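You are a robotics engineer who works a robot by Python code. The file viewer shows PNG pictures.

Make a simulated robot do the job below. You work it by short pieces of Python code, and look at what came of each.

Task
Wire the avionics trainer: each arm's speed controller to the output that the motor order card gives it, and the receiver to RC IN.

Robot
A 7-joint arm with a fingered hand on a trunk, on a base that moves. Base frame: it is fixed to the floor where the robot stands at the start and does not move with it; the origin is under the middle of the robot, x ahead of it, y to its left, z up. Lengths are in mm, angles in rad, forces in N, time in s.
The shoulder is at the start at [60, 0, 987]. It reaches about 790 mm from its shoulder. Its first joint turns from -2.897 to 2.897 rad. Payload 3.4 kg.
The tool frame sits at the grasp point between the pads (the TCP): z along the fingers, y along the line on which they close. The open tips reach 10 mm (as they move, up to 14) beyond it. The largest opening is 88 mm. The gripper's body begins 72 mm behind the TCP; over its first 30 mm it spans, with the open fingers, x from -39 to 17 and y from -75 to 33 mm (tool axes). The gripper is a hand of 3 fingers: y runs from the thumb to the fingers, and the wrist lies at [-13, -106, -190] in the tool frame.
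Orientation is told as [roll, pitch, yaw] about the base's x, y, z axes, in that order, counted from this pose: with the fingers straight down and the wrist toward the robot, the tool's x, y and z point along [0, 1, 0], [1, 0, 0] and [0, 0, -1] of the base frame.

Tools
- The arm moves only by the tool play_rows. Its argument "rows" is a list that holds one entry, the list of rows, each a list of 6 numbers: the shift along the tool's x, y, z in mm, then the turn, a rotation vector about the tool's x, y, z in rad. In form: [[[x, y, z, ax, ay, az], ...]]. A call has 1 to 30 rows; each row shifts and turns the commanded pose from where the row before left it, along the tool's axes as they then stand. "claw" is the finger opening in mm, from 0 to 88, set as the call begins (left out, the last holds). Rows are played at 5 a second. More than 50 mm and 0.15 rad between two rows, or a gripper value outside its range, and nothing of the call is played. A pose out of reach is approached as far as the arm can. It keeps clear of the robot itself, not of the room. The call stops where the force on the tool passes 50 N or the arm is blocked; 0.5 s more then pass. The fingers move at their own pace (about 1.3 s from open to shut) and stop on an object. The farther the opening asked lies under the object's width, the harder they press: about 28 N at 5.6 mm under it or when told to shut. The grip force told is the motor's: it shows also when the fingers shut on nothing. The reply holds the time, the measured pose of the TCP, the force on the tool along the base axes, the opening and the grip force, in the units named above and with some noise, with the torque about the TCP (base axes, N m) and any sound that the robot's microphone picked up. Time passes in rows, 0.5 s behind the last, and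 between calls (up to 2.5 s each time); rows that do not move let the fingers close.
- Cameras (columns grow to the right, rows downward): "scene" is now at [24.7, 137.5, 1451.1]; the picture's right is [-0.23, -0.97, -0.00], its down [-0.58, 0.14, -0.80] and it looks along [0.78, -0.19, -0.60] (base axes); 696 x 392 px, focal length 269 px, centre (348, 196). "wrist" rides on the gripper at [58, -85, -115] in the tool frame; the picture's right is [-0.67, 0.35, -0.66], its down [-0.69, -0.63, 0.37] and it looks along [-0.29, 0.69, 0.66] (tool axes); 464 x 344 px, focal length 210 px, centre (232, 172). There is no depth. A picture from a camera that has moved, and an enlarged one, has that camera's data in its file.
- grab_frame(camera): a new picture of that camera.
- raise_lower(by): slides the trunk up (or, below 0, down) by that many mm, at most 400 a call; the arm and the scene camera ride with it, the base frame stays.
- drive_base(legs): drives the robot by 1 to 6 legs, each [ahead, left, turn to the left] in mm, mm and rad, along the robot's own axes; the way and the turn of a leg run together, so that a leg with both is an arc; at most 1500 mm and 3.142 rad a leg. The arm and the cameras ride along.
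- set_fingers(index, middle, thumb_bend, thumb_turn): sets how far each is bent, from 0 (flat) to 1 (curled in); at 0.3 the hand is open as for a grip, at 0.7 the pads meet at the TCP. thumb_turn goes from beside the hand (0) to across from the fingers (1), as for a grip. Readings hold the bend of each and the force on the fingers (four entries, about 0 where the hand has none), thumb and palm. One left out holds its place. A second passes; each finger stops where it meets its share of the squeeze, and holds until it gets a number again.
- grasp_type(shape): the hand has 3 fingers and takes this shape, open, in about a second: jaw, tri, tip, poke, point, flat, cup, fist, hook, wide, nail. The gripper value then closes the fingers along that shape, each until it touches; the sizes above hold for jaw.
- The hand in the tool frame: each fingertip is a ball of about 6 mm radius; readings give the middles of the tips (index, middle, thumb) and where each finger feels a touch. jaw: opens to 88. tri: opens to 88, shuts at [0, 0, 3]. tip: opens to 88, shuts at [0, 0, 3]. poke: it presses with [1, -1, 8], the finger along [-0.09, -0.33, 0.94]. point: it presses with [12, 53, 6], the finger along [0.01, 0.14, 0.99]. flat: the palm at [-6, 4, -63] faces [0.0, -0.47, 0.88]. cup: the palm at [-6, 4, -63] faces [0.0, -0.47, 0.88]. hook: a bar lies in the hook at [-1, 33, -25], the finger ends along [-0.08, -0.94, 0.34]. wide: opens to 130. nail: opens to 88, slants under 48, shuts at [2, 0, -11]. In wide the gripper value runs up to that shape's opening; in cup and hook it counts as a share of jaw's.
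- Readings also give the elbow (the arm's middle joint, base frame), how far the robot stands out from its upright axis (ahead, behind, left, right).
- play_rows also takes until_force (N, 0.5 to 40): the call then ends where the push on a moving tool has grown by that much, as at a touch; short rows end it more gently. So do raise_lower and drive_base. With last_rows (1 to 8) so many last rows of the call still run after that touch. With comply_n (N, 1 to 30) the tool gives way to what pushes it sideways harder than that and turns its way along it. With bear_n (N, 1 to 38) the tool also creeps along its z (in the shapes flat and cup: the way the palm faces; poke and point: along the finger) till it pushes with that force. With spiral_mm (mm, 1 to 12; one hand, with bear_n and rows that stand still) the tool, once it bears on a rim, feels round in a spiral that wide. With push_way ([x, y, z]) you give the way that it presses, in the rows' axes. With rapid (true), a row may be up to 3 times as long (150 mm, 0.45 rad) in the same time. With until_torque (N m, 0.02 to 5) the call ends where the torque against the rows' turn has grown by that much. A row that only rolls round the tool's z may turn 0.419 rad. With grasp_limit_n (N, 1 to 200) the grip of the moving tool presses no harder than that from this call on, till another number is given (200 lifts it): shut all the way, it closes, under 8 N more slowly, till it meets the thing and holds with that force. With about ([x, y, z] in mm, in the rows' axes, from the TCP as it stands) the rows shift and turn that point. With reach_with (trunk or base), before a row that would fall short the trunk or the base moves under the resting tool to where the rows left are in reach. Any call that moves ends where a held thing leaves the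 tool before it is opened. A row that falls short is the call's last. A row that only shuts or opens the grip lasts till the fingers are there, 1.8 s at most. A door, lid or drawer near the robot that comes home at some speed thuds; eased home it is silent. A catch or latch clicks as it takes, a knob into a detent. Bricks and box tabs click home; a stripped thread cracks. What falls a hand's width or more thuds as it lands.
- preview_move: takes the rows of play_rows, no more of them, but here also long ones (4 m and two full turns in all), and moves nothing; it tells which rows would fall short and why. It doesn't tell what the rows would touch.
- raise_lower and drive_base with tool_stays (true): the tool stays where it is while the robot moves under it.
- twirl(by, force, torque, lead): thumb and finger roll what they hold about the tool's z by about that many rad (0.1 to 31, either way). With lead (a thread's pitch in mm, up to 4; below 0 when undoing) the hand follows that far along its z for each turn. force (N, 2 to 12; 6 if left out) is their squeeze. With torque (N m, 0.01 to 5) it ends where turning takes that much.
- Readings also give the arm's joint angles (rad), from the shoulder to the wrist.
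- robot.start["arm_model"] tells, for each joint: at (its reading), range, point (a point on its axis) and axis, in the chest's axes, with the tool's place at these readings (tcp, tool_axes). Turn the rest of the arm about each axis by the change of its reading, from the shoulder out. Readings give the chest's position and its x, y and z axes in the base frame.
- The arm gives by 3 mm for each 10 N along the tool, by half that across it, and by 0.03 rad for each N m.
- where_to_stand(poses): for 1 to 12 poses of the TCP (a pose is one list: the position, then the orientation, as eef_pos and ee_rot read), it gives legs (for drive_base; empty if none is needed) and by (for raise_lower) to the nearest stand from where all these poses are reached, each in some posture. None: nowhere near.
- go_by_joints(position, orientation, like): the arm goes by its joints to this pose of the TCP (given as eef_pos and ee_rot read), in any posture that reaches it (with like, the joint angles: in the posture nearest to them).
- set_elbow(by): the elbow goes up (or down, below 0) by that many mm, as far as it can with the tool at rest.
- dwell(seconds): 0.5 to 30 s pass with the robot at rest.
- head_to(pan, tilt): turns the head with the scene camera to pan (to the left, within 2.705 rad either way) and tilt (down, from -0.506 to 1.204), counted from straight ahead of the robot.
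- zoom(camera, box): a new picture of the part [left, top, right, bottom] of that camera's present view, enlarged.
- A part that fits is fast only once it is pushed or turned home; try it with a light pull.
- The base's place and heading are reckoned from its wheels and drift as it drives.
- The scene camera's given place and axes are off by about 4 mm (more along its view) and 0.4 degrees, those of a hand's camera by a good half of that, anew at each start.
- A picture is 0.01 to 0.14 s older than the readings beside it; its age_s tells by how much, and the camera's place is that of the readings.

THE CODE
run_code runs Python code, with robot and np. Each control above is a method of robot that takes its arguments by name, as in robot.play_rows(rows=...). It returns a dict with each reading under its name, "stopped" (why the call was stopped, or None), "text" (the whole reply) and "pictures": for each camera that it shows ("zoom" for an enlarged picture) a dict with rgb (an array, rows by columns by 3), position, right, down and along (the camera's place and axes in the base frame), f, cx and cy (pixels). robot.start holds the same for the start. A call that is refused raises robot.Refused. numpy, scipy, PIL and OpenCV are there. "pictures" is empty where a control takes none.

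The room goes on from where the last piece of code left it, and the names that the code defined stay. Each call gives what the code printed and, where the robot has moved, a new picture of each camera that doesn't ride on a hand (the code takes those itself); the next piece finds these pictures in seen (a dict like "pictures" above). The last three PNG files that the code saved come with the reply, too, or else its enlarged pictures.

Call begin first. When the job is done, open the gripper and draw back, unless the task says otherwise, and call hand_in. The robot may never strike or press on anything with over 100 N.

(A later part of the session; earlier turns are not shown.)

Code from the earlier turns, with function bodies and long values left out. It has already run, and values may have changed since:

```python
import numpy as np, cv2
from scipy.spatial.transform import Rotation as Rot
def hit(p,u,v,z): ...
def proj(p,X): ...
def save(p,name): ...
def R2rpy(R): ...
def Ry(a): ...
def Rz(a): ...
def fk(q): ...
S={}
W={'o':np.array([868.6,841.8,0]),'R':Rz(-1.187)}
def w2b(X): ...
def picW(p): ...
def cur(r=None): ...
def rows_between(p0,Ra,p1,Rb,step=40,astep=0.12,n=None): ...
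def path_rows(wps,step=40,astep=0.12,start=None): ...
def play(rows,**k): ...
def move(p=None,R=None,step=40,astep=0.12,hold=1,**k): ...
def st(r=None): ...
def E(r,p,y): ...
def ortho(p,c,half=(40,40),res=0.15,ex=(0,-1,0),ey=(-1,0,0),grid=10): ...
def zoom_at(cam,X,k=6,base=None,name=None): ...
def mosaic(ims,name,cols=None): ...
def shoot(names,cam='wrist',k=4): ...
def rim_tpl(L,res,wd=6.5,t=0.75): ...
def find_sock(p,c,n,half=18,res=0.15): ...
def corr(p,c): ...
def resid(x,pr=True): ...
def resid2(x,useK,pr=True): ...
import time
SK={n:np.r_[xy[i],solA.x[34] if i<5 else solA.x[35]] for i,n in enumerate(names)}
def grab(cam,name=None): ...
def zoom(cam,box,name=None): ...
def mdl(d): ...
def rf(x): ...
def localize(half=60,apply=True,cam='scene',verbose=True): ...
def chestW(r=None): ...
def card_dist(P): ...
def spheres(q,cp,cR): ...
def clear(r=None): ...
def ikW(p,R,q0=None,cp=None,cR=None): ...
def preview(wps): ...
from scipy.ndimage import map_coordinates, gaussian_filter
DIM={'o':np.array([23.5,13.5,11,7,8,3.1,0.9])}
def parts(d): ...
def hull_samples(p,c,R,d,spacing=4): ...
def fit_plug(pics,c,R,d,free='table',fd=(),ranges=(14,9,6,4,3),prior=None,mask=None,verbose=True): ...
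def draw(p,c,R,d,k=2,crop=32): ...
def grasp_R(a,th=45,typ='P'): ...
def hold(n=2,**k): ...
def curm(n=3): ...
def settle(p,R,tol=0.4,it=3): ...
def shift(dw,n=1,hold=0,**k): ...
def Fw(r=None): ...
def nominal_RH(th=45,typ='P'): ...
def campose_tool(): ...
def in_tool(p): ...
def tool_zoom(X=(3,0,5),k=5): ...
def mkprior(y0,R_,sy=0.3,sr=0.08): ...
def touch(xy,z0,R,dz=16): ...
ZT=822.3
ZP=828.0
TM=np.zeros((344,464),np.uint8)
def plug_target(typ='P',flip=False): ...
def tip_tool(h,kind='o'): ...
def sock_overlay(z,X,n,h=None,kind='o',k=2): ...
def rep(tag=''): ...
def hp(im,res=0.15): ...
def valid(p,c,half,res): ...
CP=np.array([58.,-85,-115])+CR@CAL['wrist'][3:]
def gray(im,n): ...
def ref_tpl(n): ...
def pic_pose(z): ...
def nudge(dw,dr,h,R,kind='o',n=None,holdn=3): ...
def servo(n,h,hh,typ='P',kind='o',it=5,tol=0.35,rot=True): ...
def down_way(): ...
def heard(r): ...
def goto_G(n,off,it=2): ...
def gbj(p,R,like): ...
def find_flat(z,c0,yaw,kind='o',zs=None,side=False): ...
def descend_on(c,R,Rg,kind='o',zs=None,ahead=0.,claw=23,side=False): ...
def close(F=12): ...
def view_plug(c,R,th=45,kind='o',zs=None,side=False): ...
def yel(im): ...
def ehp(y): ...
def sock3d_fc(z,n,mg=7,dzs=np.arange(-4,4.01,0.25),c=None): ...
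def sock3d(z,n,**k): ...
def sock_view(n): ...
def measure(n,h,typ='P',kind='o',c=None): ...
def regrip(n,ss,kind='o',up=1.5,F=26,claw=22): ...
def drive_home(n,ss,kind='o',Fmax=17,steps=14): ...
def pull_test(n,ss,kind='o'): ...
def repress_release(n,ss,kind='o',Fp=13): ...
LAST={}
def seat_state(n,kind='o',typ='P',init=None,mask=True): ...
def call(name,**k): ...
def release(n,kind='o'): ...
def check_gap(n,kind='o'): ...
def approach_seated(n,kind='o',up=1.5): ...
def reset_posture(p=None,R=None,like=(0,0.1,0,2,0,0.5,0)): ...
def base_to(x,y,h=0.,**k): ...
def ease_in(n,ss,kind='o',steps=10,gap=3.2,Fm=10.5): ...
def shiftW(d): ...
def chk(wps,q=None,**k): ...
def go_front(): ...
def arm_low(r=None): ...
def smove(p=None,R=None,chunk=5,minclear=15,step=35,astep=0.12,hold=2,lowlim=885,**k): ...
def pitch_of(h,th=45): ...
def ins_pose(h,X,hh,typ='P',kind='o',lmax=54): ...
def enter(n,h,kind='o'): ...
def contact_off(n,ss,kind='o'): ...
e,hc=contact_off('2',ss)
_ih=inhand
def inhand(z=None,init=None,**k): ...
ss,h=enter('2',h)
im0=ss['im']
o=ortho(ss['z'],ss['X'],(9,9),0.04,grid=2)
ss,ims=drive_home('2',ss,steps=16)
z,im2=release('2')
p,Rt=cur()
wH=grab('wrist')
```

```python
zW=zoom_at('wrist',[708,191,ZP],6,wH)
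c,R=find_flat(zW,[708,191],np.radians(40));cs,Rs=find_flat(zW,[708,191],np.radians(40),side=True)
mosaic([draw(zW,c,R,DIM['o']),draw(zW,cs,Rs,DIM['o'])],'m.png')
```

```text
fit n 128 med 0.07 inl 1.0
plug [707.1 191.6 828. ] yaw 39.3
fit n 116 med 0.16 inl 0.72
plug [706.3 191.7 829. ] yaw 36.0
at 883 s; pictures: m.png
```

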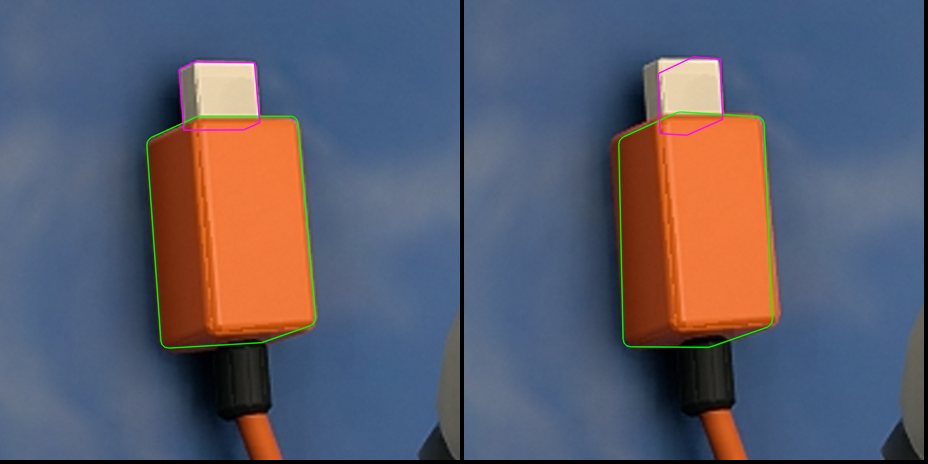

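```python
def pick(c,R,th=48,kind='o',zs=None,claw=21,F=12):
    hold(2,claw=claw)
    Rg=grasp_R(R[:,0],th);smove(c-Rg[:,2]*65+[0,0,40],Rg);st()
    c,R,Rg,im0=view_plug(c,R,th,kind,zs)
    c2,R2,g_,im=descend_on(c,R,Rg,kind,zs,claw=claw)
    if abs(g_[0])>1.5 and abs(g_[0])<7:
        shift([0,0,1.2]);shift(-R2[:,0]*g_[0],hold=1);shift([0,0,-1.0],hold=2)
    close(F);shift([0,0,25],n=3,hold=2);st()
    h=inhand(init=(np.array([-.8,1.1,3.]),nominal_RH()@Ry(np.radians(th-45))),kind=kind)
    return h,[im0,im,draw(in_tool(h[2]),h[0],h[1],DIM[kind])]
h,ims=pick(c,R)
mosaic(ims,'m.png')
```

```text
p [669.  162.1 911.2] rpy [ 48.   -0.1 -50.5] F [ 0.7 -0.6  0.2] w 21.1 g 0.0 q [0.353, 0.679, 0.824, 1.794, -2.023, 0.689, 2.979] elb [ 271.  -15. 1186.] chest 1000
fit n 108 med 0.05 inl 1.0
plug [706.1 189.4 828. ] yaw 39.1
STOPPED play_rows stopped in row 19: the force on the tool changed by as much as was ask
down F [ 0.1 -0.2  0.3] [3.8, 0.0, 0.0, 0.0, 3.8, 0.0] z 829.6 aim 830.3
grasp in plug [-0.8  2.9  2.8] plug [709.2 189.9 825.9] q 0.05 yaw err -12.1
closed 8.9 [5.9, 0.0, 0.1, 0.1, 6.1, 0.0]
p [704.9 188.1 853.6] rpy [ 48.2   0.2 -51. ] F [-0.6  0.6 -1. ] w 8.8 g 6.0 q [0.305, 1.045, 0.927, 1.562, -2.206, 0.843, 2.909] elb [ 325.  -22. 1118.] chest 1003
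inhand c [-0.7  0.1  3.6] grasp in plug [-0.5 -1.   1.3] rot(plug axes) [0.3 6.3 6.4] q 0.04 g 6.0
at 900 s; pictures: scene, m.png
```

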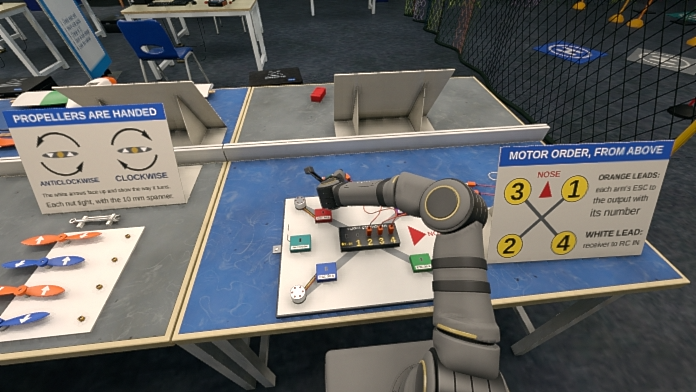

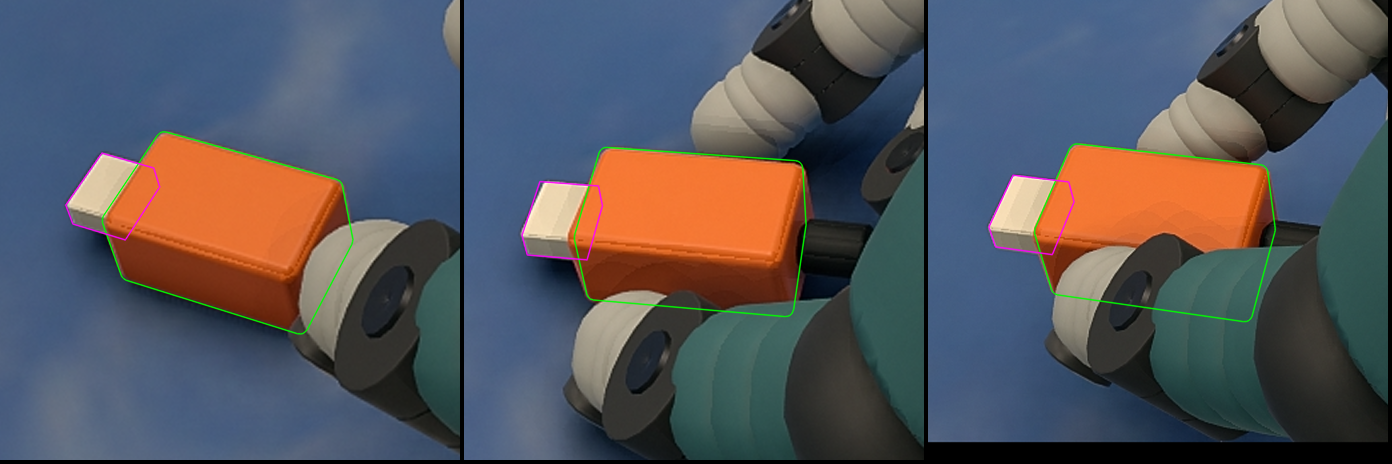

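```python
def inhand(z=None,init=None,kind='o',ranges=(14,9,6,4,3),gy=1.1,sig=(.025,.08,.06)):
    z=z or tool_zoom();RN=nominal_RH();g_=np.array([0,gy,2.5])
    c0,R_=init if init is not None else (np.array([-.8,gy,3.]),RN)
    v=Rot.from_matrix(RN.T@R_).as_rotvec();RN2=RN@Rot.from_rotvec([0,v[1],v[2]*0.8]).as_matrix()
    c,R,d,q=fit_plug([in_tool(z)],c0,R_,DIM[kind],'free',ranges=ranges,prior=lambda c,R:np.r_[(c[1]-gy)/0.15,Rot.from_matrix(RN2.T@R).as_rotvec()/sig,(c-c0)/4],mask=[TM],verbose=False)
    print('inhand c',c.round(1),'grasp in plug',(R.T@(g_-c)).round(1),'rot(plug axes)',np.degrees(Rot.from_matrix(RN.T@R).as_rotvec()).round(1),'q',round(q,2),'g',S['r']['grasp_force'])
    return c,R,z
h=inhand(None,(h[0],nominal_RH()@Ry(.05)@Rz(.18)));ims=[draw(in_tool(h[2]),h[0],h[1],DIM['o'])]
smove([670,200,940],E(25,0,-25),step=20,astep=0.1)
smove([620,215,960],E(-15,0,0),step=20,astep=0.1)
smove([575,212,930],E(-45,0,1.4),step=20,astep=0.1);st()
h=inhand(None,h[:2])
P,R=ins_pose(h,SK['red'],14);smove(P,R,step=12,astep=0.06);h=inhand(None,h[:2])
e,z,X=servo('red',h,9,it=2,rot=False)
h=inhand(None,h[:2],ranges=(9,6,4,3));ims.append(draw(in_tool(h[2]),h[0],h[1],DIM['o']))
mosaic(ims+[sock_overlay(z,X,'red',h,k=1)],'m.png');st()
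```

```text
inhand c [-1.3  0.9  4.5] grasp in plug [-0.6 -0.1  2.3] rot(plug axes) [-0.3  3.2  9.4] q 0.07 g 6.0
p [574.5 211.9 928. ] rpy [-44.7  -0.4   1.1] F [ 0.3 -0.  -0.4] w 8.3 g 5.5 q [-0.147, 0.873, 0.874, 1.354, -1.611, 1.552, 0.965] elb [ 306.   78. 1151.] chest 1003
inhand c [-1.3  1.   4.6] grasp in plug [-0.6 -0.   2.3] rot(plug axes) [0.3 1.2 6.8] q 0.04 g 5.5
inhand c [-1.3  1.   4.7] grasp in plug [-0.5  0.1  2.5] rot(plug axes) [ 0.7 -1.8  9.2] q 0.04 g 5.0
  e [-1.47  1.75 14.7 ] rot [ 2.7  3.1 -0.2] s 0.98 sock-map [-0.  -0.5 -0.7]
  e [0.44 0.19 9.13] rot [ 2.7  3.  -0.1] s 0.98 sock-map [ 1.4 -0.3  0.1]
inhand c [-1.6  1.   5.9] grasp in plug [-1.2  0.1  3.6] rot(plug axes) [-0.  -1.1  7.6] q 0.04 g 5.3
p [572.2 207.6 881.2] rpy [-44.1  -6.3   1.7] F [-0.1  0.4 -0.4] w 9.9 g 5.3 q [-0.138, 0.911, 0.829, 1.503, -1.73, 1.503, 1.204] elb [ 309.   75. 1148.] chest 1003
at 913 s; pictures: scene, m.png
```

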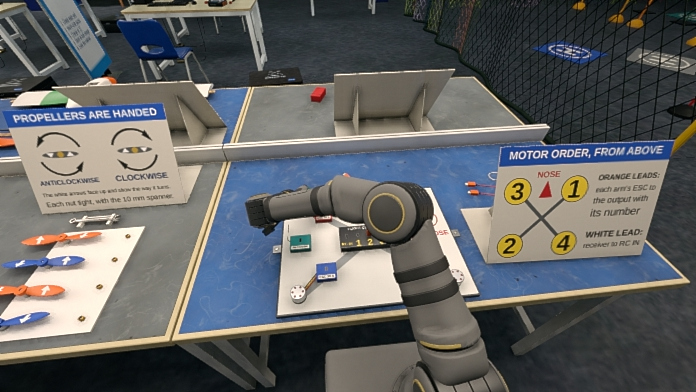

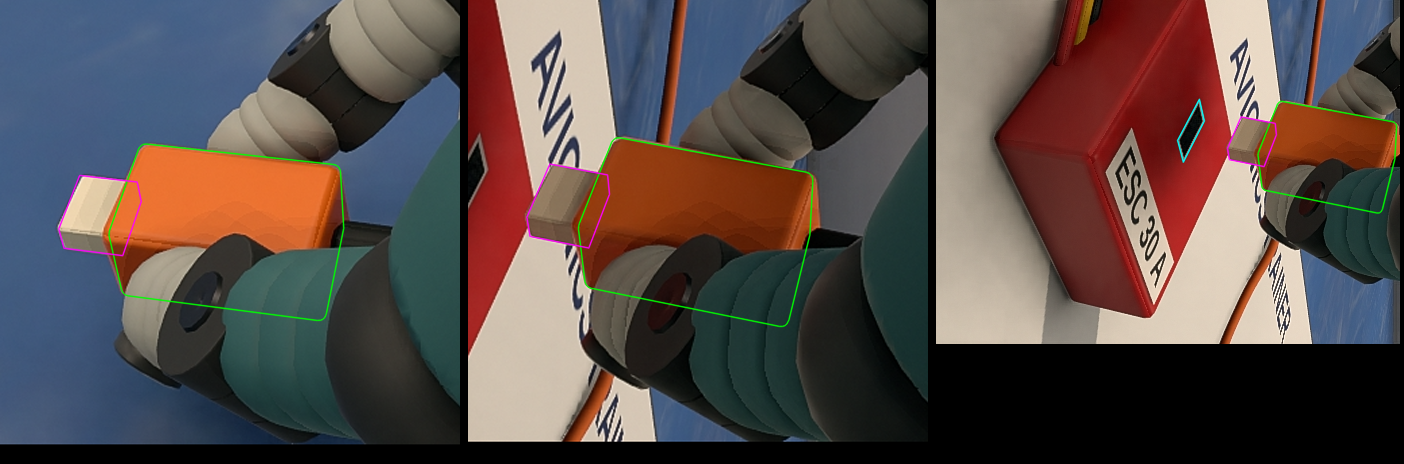

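```python
def score(p,c,R,d,mask):
    im=gaussian_filter(p['rgb'].astype(float),(0.8,0.8,0));sc=p['f']/((c-p['position'])@p['along']);P=parts(d);es=[]
    ss=np.arange(-1.0*sc,1.0*sc,.25)
    for k,i,j,t,n in hull_samples(p,c,R,d,max(2,sc*0.5)):
        u=proj(p,c+R@(P[k][i]*(1-t)+P[k][j]*t))
        if not(8<u[0]<456 and 8<u[1]<336) or (mask is not None and mask[int(u[1]),int(u[0])]):continue
        pts=u+ss[:,None]*n
        def smp(o): return np.array([map_coordinates(im[...,ch],[(pts+o*n)[:,1]-.5,(pts+o*n)[:,0]-.5],order=1) for ch in range(3)]).T
        a_,b_=smp(-1),smp(1)
        gr=((a_[:,0]-a_[:,2])/(a_[:,0]+a_[:,2]+40)-(b_[:,0]-b_[:,2])/(b_[:,0]+b_[:,2]+40))*200 if k==0 and d[4]<9.5 else np.linalg.norm(a_-b_,axis=1)
        m=gr.argmax();es.append(min(abs(ss[m])/sc,0.5) if gr[m]>12 else 0.5)
    return np.mean(es)
def inhand(z=None,init=None,kind='o',ranges=(14,9,6,4,3),gy=1.1,sig=(.025,.12,.08),multi=True):
    z=z or tool_zoom();RN=nominal_RH();g_=np.array([0,gy,2.5]);zt=in_tool(z);res=[]
    c0,R00=init if init is not None else (np.array([-.8,gy,3.]),RN)
    for dp,dy in ([(0,0),(.12,0),(-.12,0),(.08,.08),(-.08,-.08),(.1,-.08),(-.1,.08)] if multi else [(0,0)]):
        R_=R00@Rot.from_rotvec([0,dp,dy]).as_matrix()
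        v=Rot.from_matrix(RN.T@R_).as_rotvec();RN2=RN@Rot.from_rotvec([0,v[1],v[2]*0.8]).as_matrix()
        c,R,d,q=fit_plug([zt],c0,R_,DIM[kind],'free',ranges=ranges,prior=lambda c,R:np.r_[(c[1]-gy)/0.15,Rot.from_matrix(RN2.T@R).as_rotvec()/sig,(c-c0)/4],mask=[TM],verbose=False)
        res.append((score(zt,c,R,d,TM),c,R))
    res.sort(key=lambda t:t[0]);q,c,R=res[0]
    print('inhand c',c.round(1),'grasp in plug',(R.T@(g_-c)).round(1),'rot',np.degrees(Rot.from_matrix(RN.T@R).as_rotvec()).round(1),'score',[round(r_[0],2) for r_ in res[:4]],'g',S['r']['grasp_force'])
    return c,R,z
t0=time.time();h=inhand(h[2],h[:2]);print(time.time()-t0)
mosaic([draw(in_tool(h[2]),h[0],h[1],DIM['o']),h[2]['rgb']],'m.png')
```

```text
inhand c [-1.6  1.   5.9] grasp in plug [-1.2  0.1  3.6] rot [-0.2 -1.1  7.6] score [np.float64(0.13), np.float64(0.13), np.float64(0.13), np.float64(0.13)] g 5.3
2.1775076389312744
at 913 s; pictures: m.png
```

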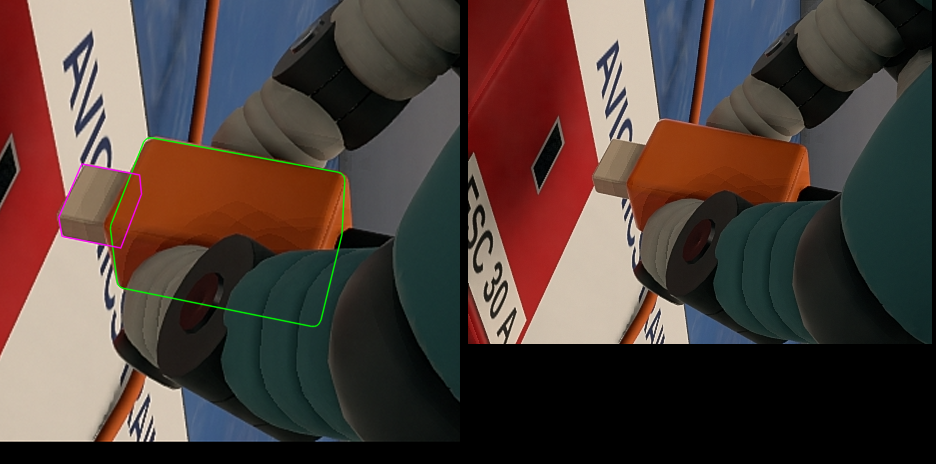

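```python
def inhand(z=None,init=None,kind='o',ranges=(14,9,6,4,3),gy=0.5,sy=1.0,sig=(.03,.12,.08),multi=True):
    z=z or tool_zoom();RN=nominal_RH();g_=np.array([0,gy,2.5]);zt=in_tool(z);res=[]
    c00,R00=init if init is not None else (np.array([-.8,gy,3.]),RN);v_=(c00-CP)/np.linalg.norm(c00-CP)
    for dp,dy,dd in ([(0,0,0),(.1,0,-2),(-.1,0,2),(.06,.06,-3),(-.06,-.06,0),(.1,-.08,0),(0,0,-4),(0,0,3)] if multi else [(0,0,0)]):
        R_=R00@Rot.from_rotvec([0,dp,dy]).as_matrix();c0=c00+dd*v_
        v=Rot.from_matrix(RN.T@R_).as_rotvec();RN2=RN@Rot.from_rotvec([0,v[1],v[2]*0.8]).as_matrix()
        c,R,d,q=fit_plug([zt],c0,R_,DIM[kind],'free',ranges=ranges,prior=lambda c,R:np.r_[(c[1]-gy)/sy,Rot.from_matrix(RN2.T@R).as_rotvec()/sig,(c-c0)/5],mask=[TM],verbose=False)
        res.append((score(zt,c,R,d,TM),c,R))
    res.sort(key=lambda t:t[0]);q,c,R=res[0]
    print('inhand c',c.round(1),'grasp in plug',(R.T@(g_-c)).round(1),'rot',np.degrees(Rot.from_matrix(RN.T@R).as_rotvec()).round(1),'score',[(round(float(r_[0]),3),round(float(r_[1][1]),1)) for r_ in res[:4]],'g',S['r']['grasp_force'])
    return c,R,z
h=inhand(h[2],h[:2]);print(S['r']['fingertips'],S['r']['touch'])
mosaic([draw(in_tool(h[2]),h[0],h[1],DIM['o']),h[2]['rgb']],'m.png')
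```

```text
inhand c [-0.5 -1.1  3. ] grasp in plug [-0.1 -1.6  0.7] rot [0.5 0.5 5.8] score [(0.094, -1.1), (0.095, -1.1), (0.095, -1.1), (0.096, -1.1)] g 5.3
[[1.0, 9.1, 2.5], [-6.9, -1.5, -50.0], [1.0, -13.3, 2.7]] [[-0.3, 5.8, 3.4], None, [0.2, -7.7, 3.0]]
at 913 s; pictures: m.png
```

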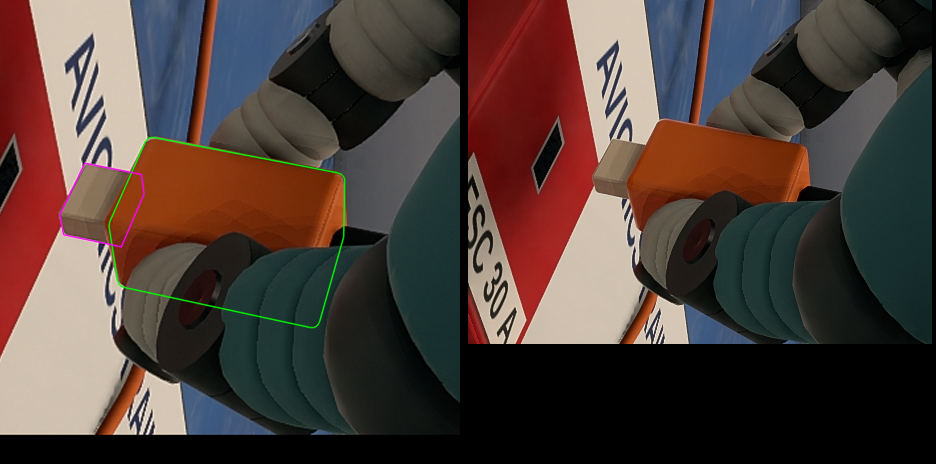

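```python
def land(n,h,kind='o'):
    ss,h=enter(n,h,kind)
    if ss['gap']>DIM[kind][3]-0.6: e,hc=contact_off(n,ss,kind)
    else: e,hc=None,None
    return ss,e,hc,ortho(ss['z'],ss['X'],(9,9),0.04,grid=2)
e,z,X=servo('red',h,7,it=2,rot=True)
ss,e,hc,o=land('red',h)
mosaic([ss['im'],o],'m.png');st()
```

```text
e [-0.69  1.14  9.48] rot [ 0.4 -0.4 -0.1] s 0.98 sock-map [ 1.4 -0.3  0.1]
  e [ 0.43 -0.38  6.48] rot [ 0.3 -0.4 -0.2] s 0.97 sock-map [0.4 0.3 0.3]
  e [ 0.42 -0.37  6.48] rot [ 0.3 -0.4 -0.2] s 0.97 sock-map [0.4 0.3 0.3]
  e [-0.56 -0.58  1.88] rot [ 0.3 -0.5 -0.1] s 0.92 sock-map [0.  0.5 1. ]
  e [-0.16  1.55  1.91] rot [ 0.4 -0.4 -0.1] s 0.83 sock-map [ 0.9 -0.5  0.1]
  e [ 0.36 -0.55  1.86] rot [ 0.4 -0.3 -0.1] s 0.9 sock-map [0.  0.7 0.5]
  e [-0.56  0.23  2.2 ] rot [ 0.4 -0.4 -0.2] s 0.91 sock-map [ 1.1  0.6 -1.1]
STOPPED play_rows stopped in row 6: the force on the tool changed by as much as was aske
  gap 6.3 c-X [-0.5  1.1 17.9] tilt [-2.3 -2.6 -0.4] G-X [ 1.1  0.8 17.9] s 0.75 q 0.03 F [ 0.  -0.4 -0.3] g 5.1 []
p [572.6 207.6 870.2] rpy [-44.1  -6.3   1.7] F [-1.   0.7  1.5] w 7.9 g 5.1 q [-0.148, 0.929, 0.81, 1.503, -1.738, 1.492, 1.222] elb [ 309.   82. 1141.] chest 1003
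at 921 s; pictures: scene, m.png
```

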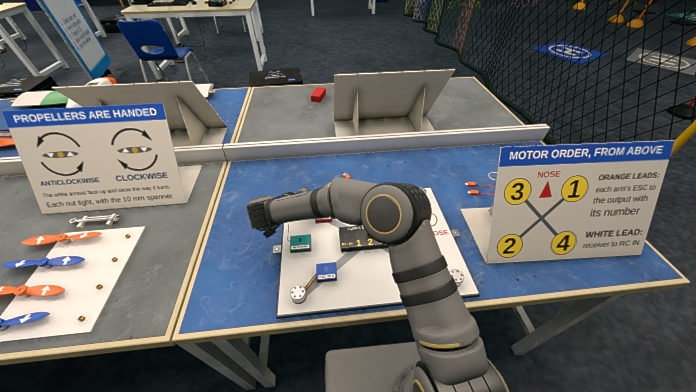

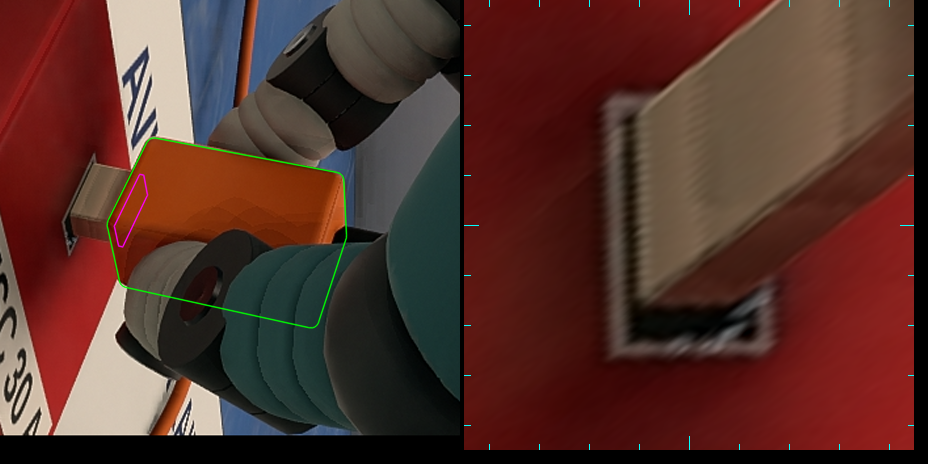

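```python
shift([-0.4,-0.3,-0.6],hold=3);ss=seat_state('red',init=ss['h'])
ss,ims=ease_in('red',ss,steps=12,gap=3.8)
mosaic([ims[len(ims)//2],ims[-1],ss['z']['rgb']],'m.png');st()
```

```text
gap 6.2 c-X [-0.9  1.  17.9] tilt [-2.3 -3.8 -0.1] G-X [ 0.8  0.7 17.6] s 0.75 q 0.04 F [-0.   0.1  1.7] g 5.4 []
  gap 6.0 c-X [-0.7  0.1 17.7] tilt [ 0.7 -3.1  0.2] G-X [ 0.9  0.2 17.1] s 0.72 q 0.02 F [-0.7  0.6  2.6] g 11.7 []
  gap 6.2 c-X [ 0.1  1.  17.8] tilt [-1.9 -0.   0.7] G-X [ 1.4  0.2 16.8] s 0.73 q 0.04 F [-0.8  0.4  5.7] g 12.1 []
  gap 5.6 c-X [-0.3  0.3 17.3] tilt [-0.1 -0.6  0.6] G-X [ 0.9 -0.5 16.2] s 0.72 q 0.03 F [-0.3  0.6  7.3] g 12.4 []
  gap 4.4 c-X [-0.2  0.2 16. ] tilt [-0.3 -0.3  0.6] G-X [ 0.7 -0.  15.7] s 0.71 q 0.03 F [-1.5  0.5  8.4] g 12.1 []
  gap 4.5 c-X [-0.4  0.6 16.2] tilt [-1.2 -1.1  0.8] G-X [ 0.7 -0.1 15.6] s 0.71 q 0.04 F [-1.6  0.4  7.3] g 12.0 []
  gap 3.9 c-X [-0.3 -0.3 15.5] tilt [ 1.4 -0.4 -0.1] G-X [ 1.1 -1.5 14.9] s 0.76 q 0.03 F [-1.8  0.4  8.4] g 12.1 []
  gap 3.5 c-X [ 0.  -0.  15.2] tilt [0.6 0.4 0.1] G-X [ 1.3 -0.9 14.4] s 0.73 q 0.04 F [-3.1  0.8 10.4] g 12.0 []
p [573.1 203.8 866.6] rpy [-44.1  -6.3   1.7] F [-3.1 -0.2 10.3] w 9.4 g 12.0 q [-0.148, 0.934, 0.801, 1.503, -1.742, 1.487, 1.229] elb [ 314.   80. 1141.] chest 1002
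at 928 s; pictures: scene, m.png
```

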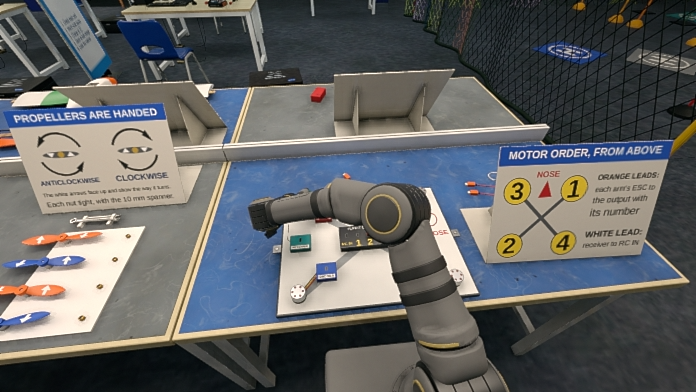

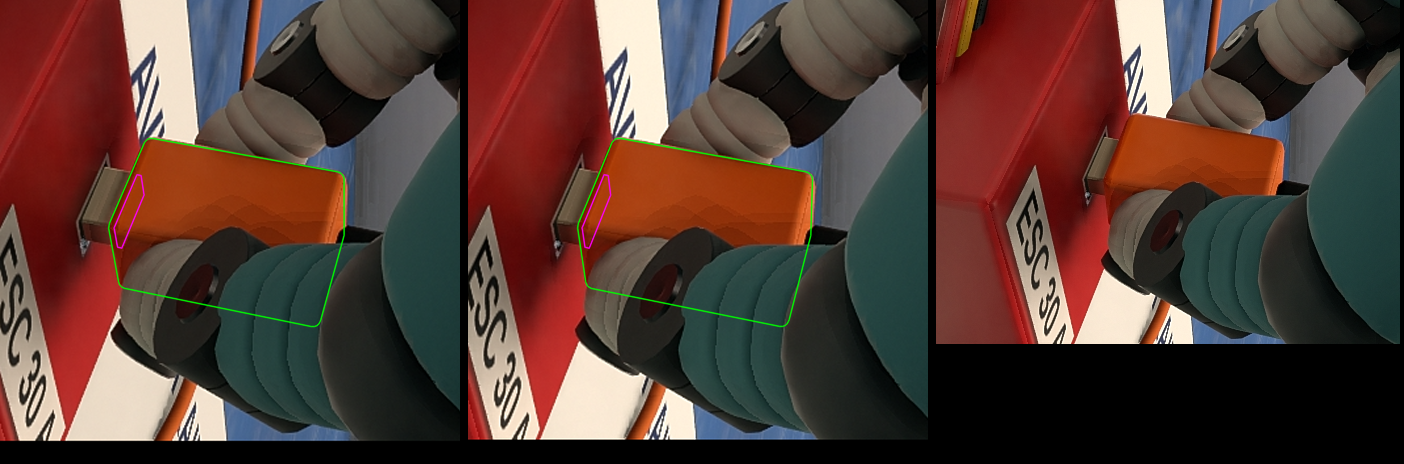

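```python
_ref_tpl=ref_tpl
def ref_tpl(n):
    t1,t2,m1,m2=_ref_tpl(n)
    return (t2,t2,m2,m2) if (n in LAST and LAST[n][0][2]<14.5) else (t1,t2,m1,m2)
def drive_home(n,ss,kind='o',Fmax=17,steps=16):
    ims=[]
    for i in range(steps):
        off=ss['off'] if ss['gap']>0.9 else np.zeros(3)
        r=shift([np.clip(-0.3*off[0]+0.15*ss['F'][0],-.8,.8),np.clip(-0.7*off[1],-.8,.8),-1.4],hold=3)
        ss=seat_state(n,kind,init=ss['h']);ims.append(ss['im'])
        if ss['F'][2]>Fmax or ss['G'][2]<7.5:break
    return ss,ims
ss,im=regrip('red',ss)
ss,ims=drive_home('red',ss)
z,im2=release('red')
p,Rt=cur();shift(-Rt[:,2]*45+[0,0,10],n=4,hold=1);shift([0,20,90],n=4,hold=2);wH=grab('wrist')
mosaic([ims[-1],im2,wH['rgb']],'m.png');st()
```

```text
regrip dG [-2.4  1.5  1.7]
  regrip dG [ 0.6 -1.3  0.3]
  gap 3.7 c-X [-0.2  0.1 15.4] tilt [ 0.4 -0.8  1.7] G-X [ 0.4 -0.2 17.1] s 0.73 q 0.05 F [ 0.1  0.4 -0. ] g 0.2 []
  gap 3.5 c-X [ 0.2 -0.  15.1] tilt [ 0.6  0.7 -0.5] G-X [ 0.4 -0.2 17.1] s 0.67 q 0.03 F [ 0.3 -0.1  0.1] g 26.3 []
  gap 3.5 c-X [ 0.2 -0.1 15.2] tilt [ 0.7  0.9 -0.6] G-X [ 0.5 -0.5 16.6] s 0.75 q 0.03 F [0.7 0.4 2.9] g 25.9 []
  gap 3.6 c-X [ 0.3  0.2 15.3] tilt [-0.3  1.   0.3] G-X [ 0.6 -0.1 16.2] s 0.76 q 0.03 F [1.2 0.1 4.9] g 26.6 []
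  gap 3.5 c-X [ 0.9  0.1 15.1] tilt [ 0.2  3.3 -0.1] G-X [ 1.   0.2 15.7] s 0.77 q 0.03 F [1.6 0.2 7.1] g 26.7 []
  gap 2.3 c-X [ 1.1  0.3 13.9] tilt [-0.6  4.9  0.3] G-X [ 1.5  0.2 14.2] s 0.71 q 0.03 F [1.8 0.4 8.2] g 26.0 []
   >> ['heard: snap'] t 941.6
  gap 1.0 c-X [ 0.7 -0.  12.6] tilt [ 0.9  4.  -0.2] G-X [ 1.3 -0.5 12.8] s 0.98 q 0.04 F [0.9 0.4 7.7] g 26.5 ['heard: snap']
  gap 0.5 c-X [ 0.1  0.5 12.2] tilt [-1.5  1.2 -0.7] G-X [ 0.7 -0.3 12.5] s 0.98 q 0.03 F [1.7 0.1 8.8] g 25.9 []
  gap 0.3 c-X [-0.2  0.5 12. ] tilt [-1.6  0.3 -0.3] G-X [ 0.4 -0.2 12.1] s 0.98 q 0.03 F [ 0.3  0.9 11.8] g 26.2 []
  gap 0.3 c-X [-0.5  0.5 11.9] tilt [-1.8 -0.6 -0.2] G-X [ 0.2 -0.2 11.7] s 0.98 q 0.03 F [ 0.7  1.  14.5] g 25.8 []
  gap 0.1 c-X [-0.1  0.1 11.7] tilt [-0.9  0.5  0. ] G-X [ 0.6 -0.1 10.3] s 0.98 q 0.03 F [-1.   1.3 17.8] g 26.1 []
released gap -0.2 0.99 0.02
p [ 572.7  266.8 1011.7] rpy [-44.9   0.    1.3] F [-0.1 -0.9  0.1] w 22.7 g 0.0 q [-0.394, 0.911, 0.85, 0.923, -1.59, 1.709, 0.693] elb [ 289.  131. 1143.] chest 1002
at 955 s; pictures: scene, m.png
```

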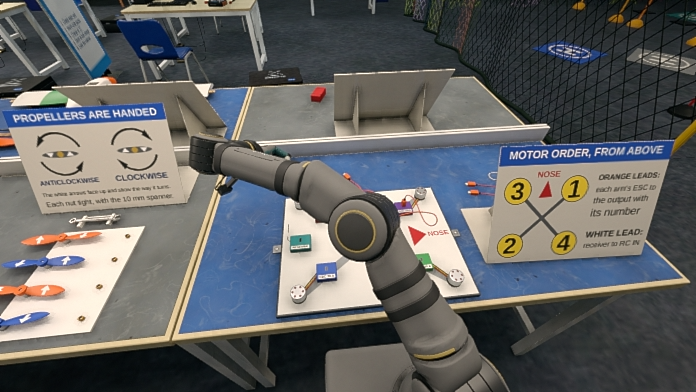

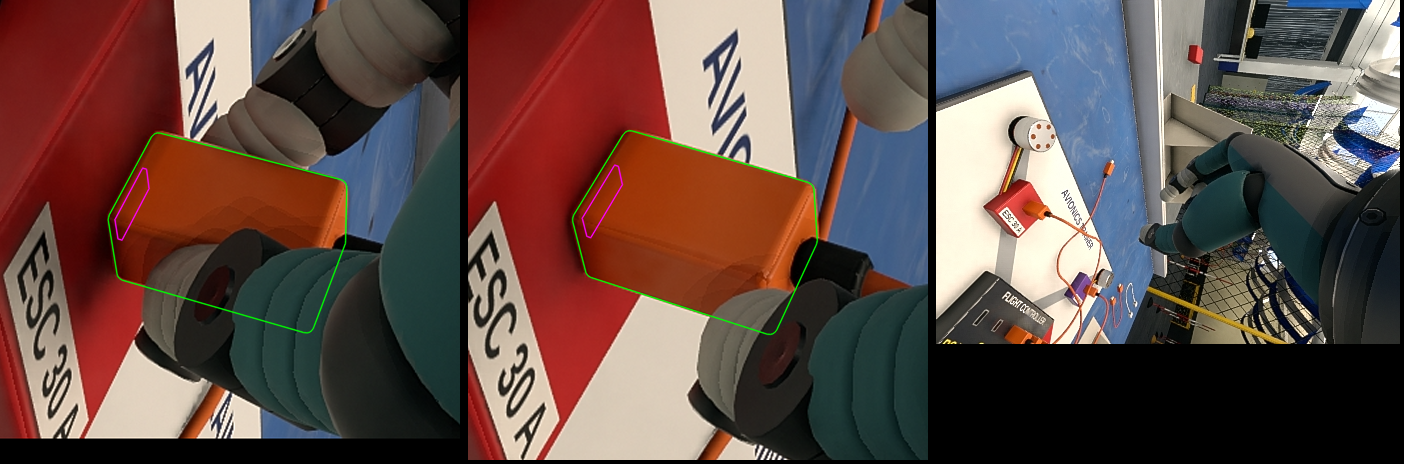

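```python
smove([480,120,1120],E(0,0,0))
w_a=grab('wrist');zA_=zoom_at('wrist',[530,50,870],1.8,w_a)
def go_end(x=770,y=-990):
    reset_posture([450,chestW()[0][1]-60,1190],E(0,-20,0))
    call('raise_lower',by=float(1060-S['r']['chest position'][2]))
    base_to(-200,chestW()[0][1]);base_to(-200,-1220,np.pi/2);base_to(x,-1200,np.pi/2)
    call('head_to',pan=0.0,tilt=0.85)
go_end()
sEnd=grab('scene');zE=zoom_at('scene',[680,-430,ZT],2.5,sEnd)
mosaic([ortho(zE,[700,-430,ZP],(270,200),0.6,grid=50)],'o.png');save(zA_,'w.png')
```

```text
p [ 449.4  -38.7 1189.9] rpy [  0.1 -20.    0. ] F [0.6 0.2 0.2] w 22.6 g 0.0 q [0.072, -0.518, -0.18, 1.908, 0.202, 0.784, -0.342] elb [  -5.   22. 1245.] chest 1001
base [-207.   22. 1060.] -0.001
base [ -192. -1209.  1061.] 1.574
base [  771. -1194.  1062.] 1.588
at 981 s; pictures: scene, o.png, w.png
```

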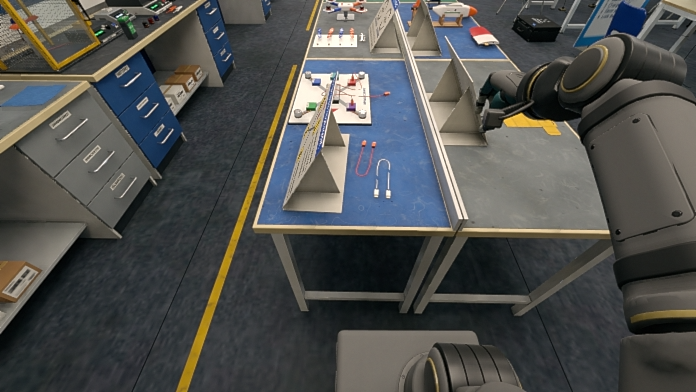

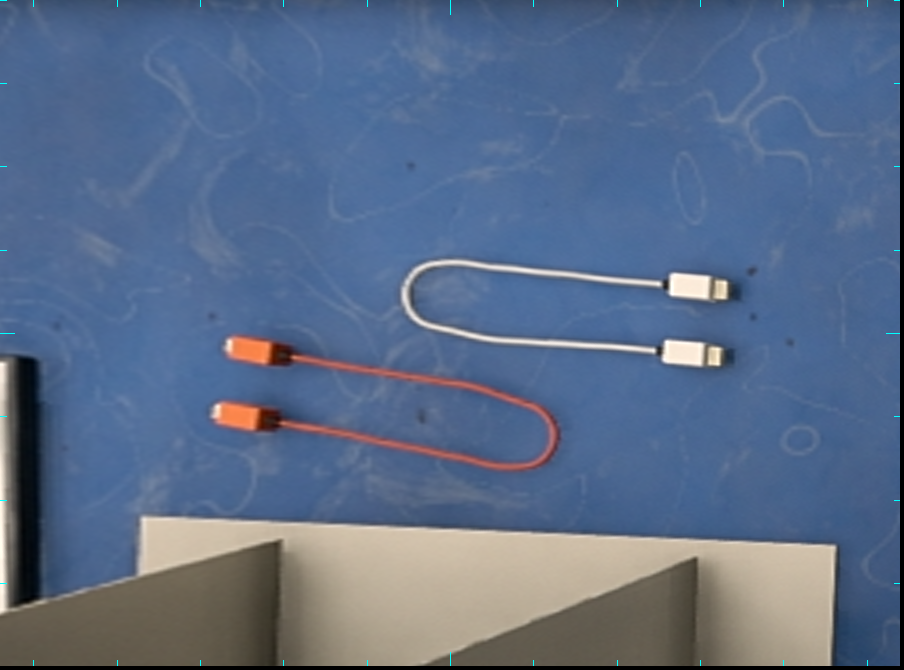

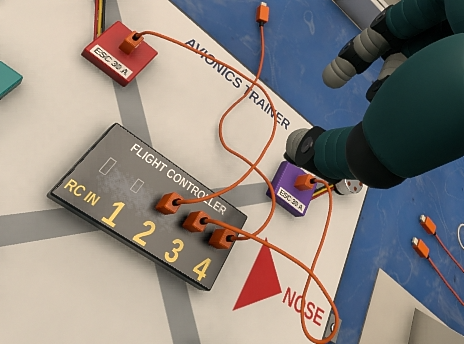

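```python
def rigidW(A,B):
    A=np.array(A,float);B=np.array(B,float);a_=A-A.mean(0);b2=B-B.mean(0)
    t=np.arctan2((a_[:,0]*b2[:,1]-a_[:,1]*b2[:,0]).sum(),(a_*b2).sum());d=B.mean(0)-Rz(t)[:2,:2]@A.mean(0)
    W['R']=W['R']@Rz(t).T;W['o']=W['o']-W['R']@np.r_[d,0];print('rigid',round(t,4),d)
def opx(px,c,half,res): return np.array([c[0]+half[1]-px[1]*res,c[1]+half[0]-px[0]*res])
oc=((700,-430),(270,200),0.6);oo=((740,-430),(230,160),0.6)
rigidW([opx(p_,*oc) for p_ in [(690,287),(686,353),(255,350),(243,416)]],[opx(p_,*oo) for p_ in [(581,310),(578,377),(146,381),(135,446)]])
call('raise_lower',by=-50)
base_to(760,-975,np.pi/2);st()
cC,RC_=find_flat(zoom_at('scene',[671,-289,ZP],6),[671,-289],np.radians(81))
Rm=grasp_R(RC_[:,0],25,'M')
chk([([760,-420,1050],E(0,0,135)),(cC+[0,-20,70],Rm),(cC,Rm)])
print(np.degrees(R2rpy(Rm)))
```

```text
rigid 0.0156 [-22.977  14.33 ]
base [ 761. -977. 1011.] 1.569
p [ 821.5 -562.7 1199.9] rpy [  0.  -20.1  89.9] F [-0.3 -1.  -0.1] w 22.6 g 0.0 q [0.045, -0.52, -0.194, 1.904, 0.18, 0.785, -0.325] elb [  767. -1017.  1255.] chest 1011
fit n 50 med 0.14 inl 0.94
plug [ 669.4 -291.3  828. ] yaw 79.3
   ik True [-0.25  0.42 -0.61  1.32  0.85  1.23 -1.26] 190.0
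   ik True [-0.19  0.87 -0.33  1.11  1.09  0.92 -2.08] 74.0
   ik True [-0.15  1.07 -0.29  0.97  1.14  0.87 -2.14] 66.0
[-25.      0.    169.266]
at 984 s; pictures: scene, 1934_zoom.png
```

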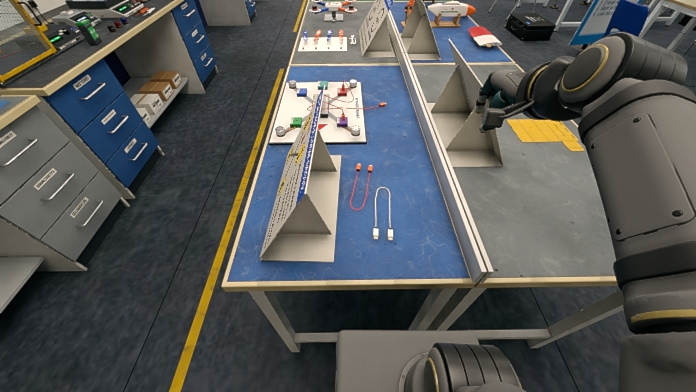

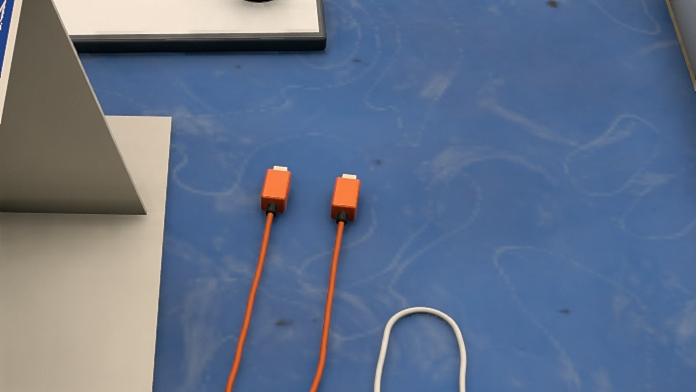

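```python
sE_=grab('scene');print('other card corner',hit(sE_,503,166,823),hit(sE_,445,166,823),'divider top',hit(sE_,484,270,880))
hold(2,claw=22)
smove([760,-430,1060],E(0,0,135));st()
smove(cC-Rm[:,2]*50-Rm[:,0]*8+[0,0,5],Rm,hold=3);st();print(clear())
zW=zoom_at('wrist',cC,4);c,R=find_flat(zW,cC,np.radians(79.3));im0=draw(zW,c,R,DIM['o'])
Rm=grasp_R(R[:,0],25,'M')
c2,R2,g_,im=descend_on(c,R,Rm,claw=21)
close(12);shift([0,0,25],n=3,hold=1)
Rm2=grasp_R([0,1,0],25,'M')
smove([730,-320,865],Rm2,step=15);smove([778,-365,845],Rm2,step=15);st()
zI=tool_zoom()
r=shift([0,0,-18],n=18,until_force=2);hold(4,claw=26);st()
p,Rt=cur();shift(-Rt[:,2]*45-Rt[:,0]*8,n=3,hold=3)
zW=zoom_at('wrist',[778,-365,ZP],4);c,R=find_flat(zW,[778,-365],np.pi/2)
mosaic([im0,im,draw(zW,c,R,DIM['o'])],'m.png')
```

```text
other card corner [1130.96  -268.574  823.   ] [ 930.117 -269.354  823.   ] divider top [ 908.072 -683.388  880.   ]
p [ 762.  -430.6 1061.1] rpy [  0.2   0.3 135. ] F [0.6 0.3 0.3] w 19.3 g 0.0 q [-0.15, 0.365, -0.464, 1.328, 0.761, 1.222, -1.22] elb [ 756. -795. 1243.] chest 1011
p [ 664.8 -303.1  879.5] rpy [-25.4  -0.2 169.5] F [-1.  -0.   0.9] w 19.3 g 0.1 q [-0.087, 0.915, -0.145, 1.056, 0.956, 0.846, -2.053] elb [ 746. -688. 1144.] chest 1011
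(67, 20)
fit n 110 med 0.0 inl 1.0
plug [ 670.8 -289.   828. ] yaw 80.6
STOPPED play_rows stopped in row 19: the force on the tool changed by as much as was ask
down F [ 0.2 -0.4 -0.2] [0.0, 0.1, 0.0, 0.0, 0.0, 0.1] z 830.1 aim 830.9
grasp in plug [ 0.8 -1.6  1.4] plug [ 671.6 -288.2  826.1] q 0.07 yaw err 1.0
closed 11.0 [4.9, 0.1, 0.0, 0.0, 5.1, 0.0]
p [ 775.7 -366.2  845.8] rpy [-25.   -0.1 179.8] F [ 0.3  0.2 -0.2] w 11.1 g 5.5 q [0.215, 0.84, -0.052, 1.295, 0.955, 1.019, -2.492] elb [ 810. -707. 1160.] chest 1011
STOPPED play_rows stopped in row 18: the force on the tool changed by as much as was ask
p [ 776.8 -366.2  830.5] rpy [-24.8  -0.1 179.8] F [-0.7  0.5  0.4] w 27.1 g 0.1 q [0.22, 0.867, -0.042, 1.297, 0.962, 0.997, -2.519] elb [ 809. -704. 1151.] chest 1011
fit n 123 med 0.05 inl 1.0
plug [ 781.  -364.2  828. ] yaw 63.5
at 1011 s; pictures: scene, m.png
```

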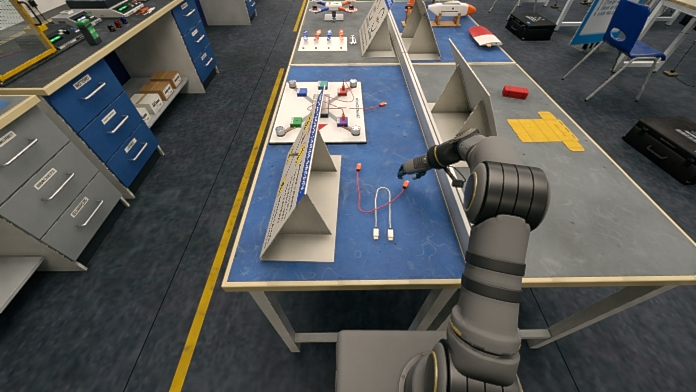

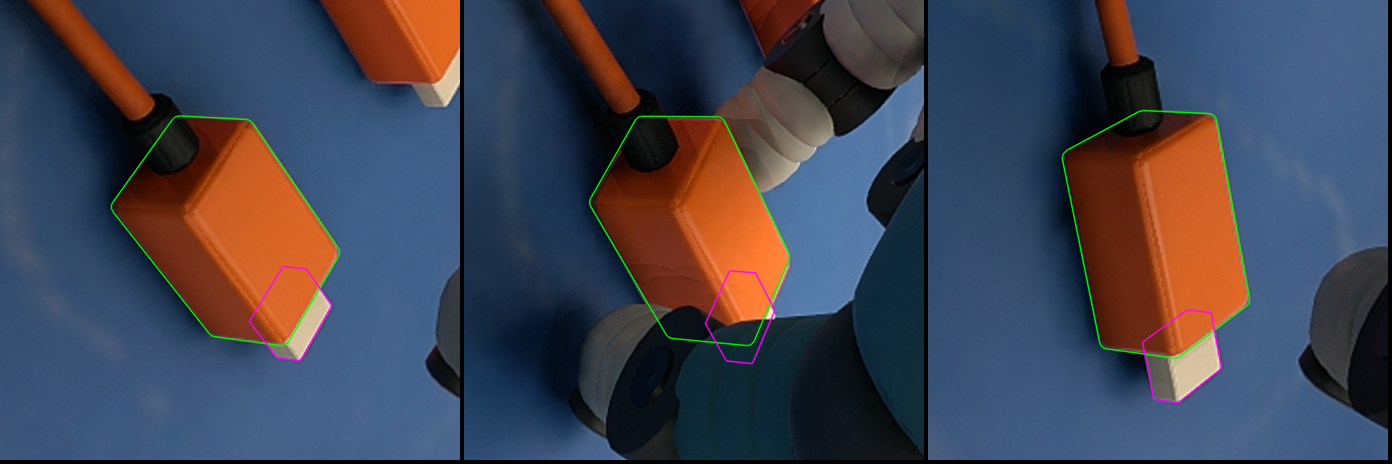

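```python
Rm=grasp_R(R[:,0],10,'M')
smove(c-Rm[:,2]*40,Rm,step=15,astep=0.08)
c2,R2,g_,im=descend_on(c,R,Rm,claw=21)
close(12);shift([0,0,20],n=3,hold=1)
Rm2=grasp_R(Rz(np.radians(108))[:,0],10,'M')
chk([([790,-290,845],Rm2)])
smove([790,-290,845],Rm2,step=12,astep=0.08);st()
r=shift([0,0,-18],n=18,until_force=2);call('dwell',seconds=2);hold(4,claw=26);st()
p,Rt=cur();shift(-Rt[:,2]*45-Rt[:,0]*8,n=3,hold=3)
zW=zoom_at('wrist',[790,-290,ZP],4);c,R=find_flat(zW,[792,-290],np.radians(88))
mosaic([im,draw(zW,c,R,DIM['o'])],'m.png')
```

```text
STOPPED play_rows stopped in row 19: the force on the tool changed by as much as was ask
down F [0.4 0.7 0.7] [1.1, 0.2, 0.1, 0.1, 0.0, 0.0] z 830.3 aim 831.1
grasp in plug [0.8 1.  0.1] plug [ 780.2 -364.3  827.7] q 0.03 yaw err -0.3
closed 12.2 [10.1, 0.0, 0.0, 0.0, 10.2, 0.1]
   ik False [ 0.21  1.48 -0.11  0.09  0.74  1.68 -2.12] 181.0
p [ 785.8 -328.5  848. ] rpy [-10.2  -0.2 175.6] F [ 0.1 -0.1  0. ] w 12.2 g 12.0 q [0.213, 1.365, -0.093, 0.286, 0.763, 1.468, -1.857] elb [ 819. -661. 1029.] chest 1008
p [ 784.8 -330.5  832.3] rpy [-10.1  -0.2 175.6] F [-0.2 -0.5 -0.2] w 26.3 g 0.1 q [0.206, 1.325, -0.087, 0.415, 0.763, 1.403, -1.915] elb [ 817. -662. 1038.] chest 1008
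fit n 17 med 0.15 inl 0.88
plug [ 793.8 -291.2  828. ] yaw 31.7
at 1037 s; pictures: scene, m.png
```

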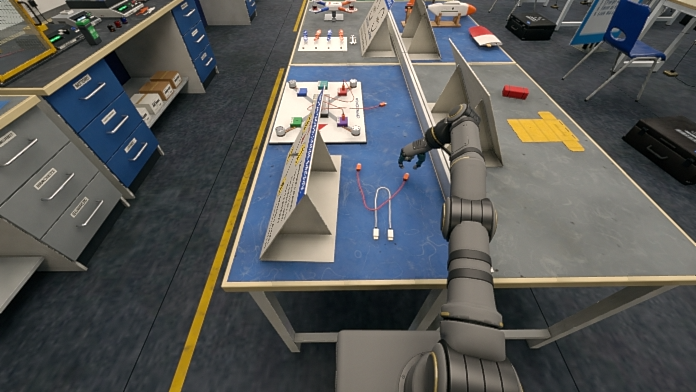

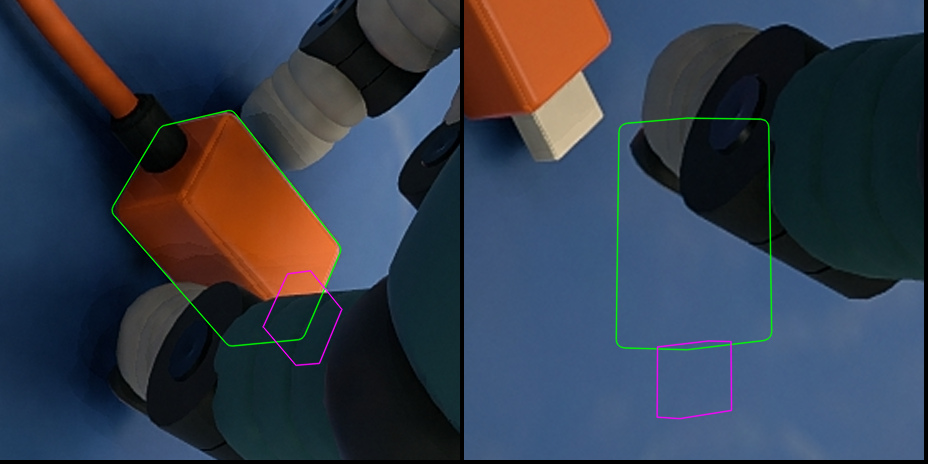

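```python
zW=zoom_at('wrist',[786,-329,ZP],4);c,R=find_flat(zW,[787,-329],np.radians(75))
Rg=grasp_R(R[:,0],48);print(np.degrees(R2rpy(Rg)))
for q0 in ([0,1,0,1.5,1,0.5,0],[0,1,0,1.5,-1,-0.5,0],[0.5,1,0.5,1.5,-2,1,3],[0.3,1,0.3,1.6,1.,-1.,0]):
    chk([(c,Rg)],q=q0)
mosaic([draw(zW,c,R,DIM['o'])],'m.png');st()
```

```text
fit n 124 med 0.05 inl 0.98
plug [ 787.9 -328.9  828. ] yaw 67.4
[ 48.      0.    -22.612]
   ik True [-0.41  1.05 -0.25  1.21  2.18 -1.04 -0.01] 26.0
   ik True [ 0.03  1.1   0.48  1.21  1.59 -1.35  0.1 ] 26.0
   ik False [ 0.41  1.7   1.53  1.21 -2.61  1.87  2.95] 26.0
   ik True [ 0.07  1.12  0.54  1.21  1.54 -1.38  0.1 ] 26.0
p [ 785.1 -330.   875.2] rpy [-10.1  -0.2 175.6] F [ 0.   0.5 -0.5] w 26.6 g 0.0 q [0.202, 1.307, -0.145, 0.316, 0.81, 1.497, -1.845] elb [ 815. -665. 1049.] chest 1010
at 1037 s; pictures: m.png
```

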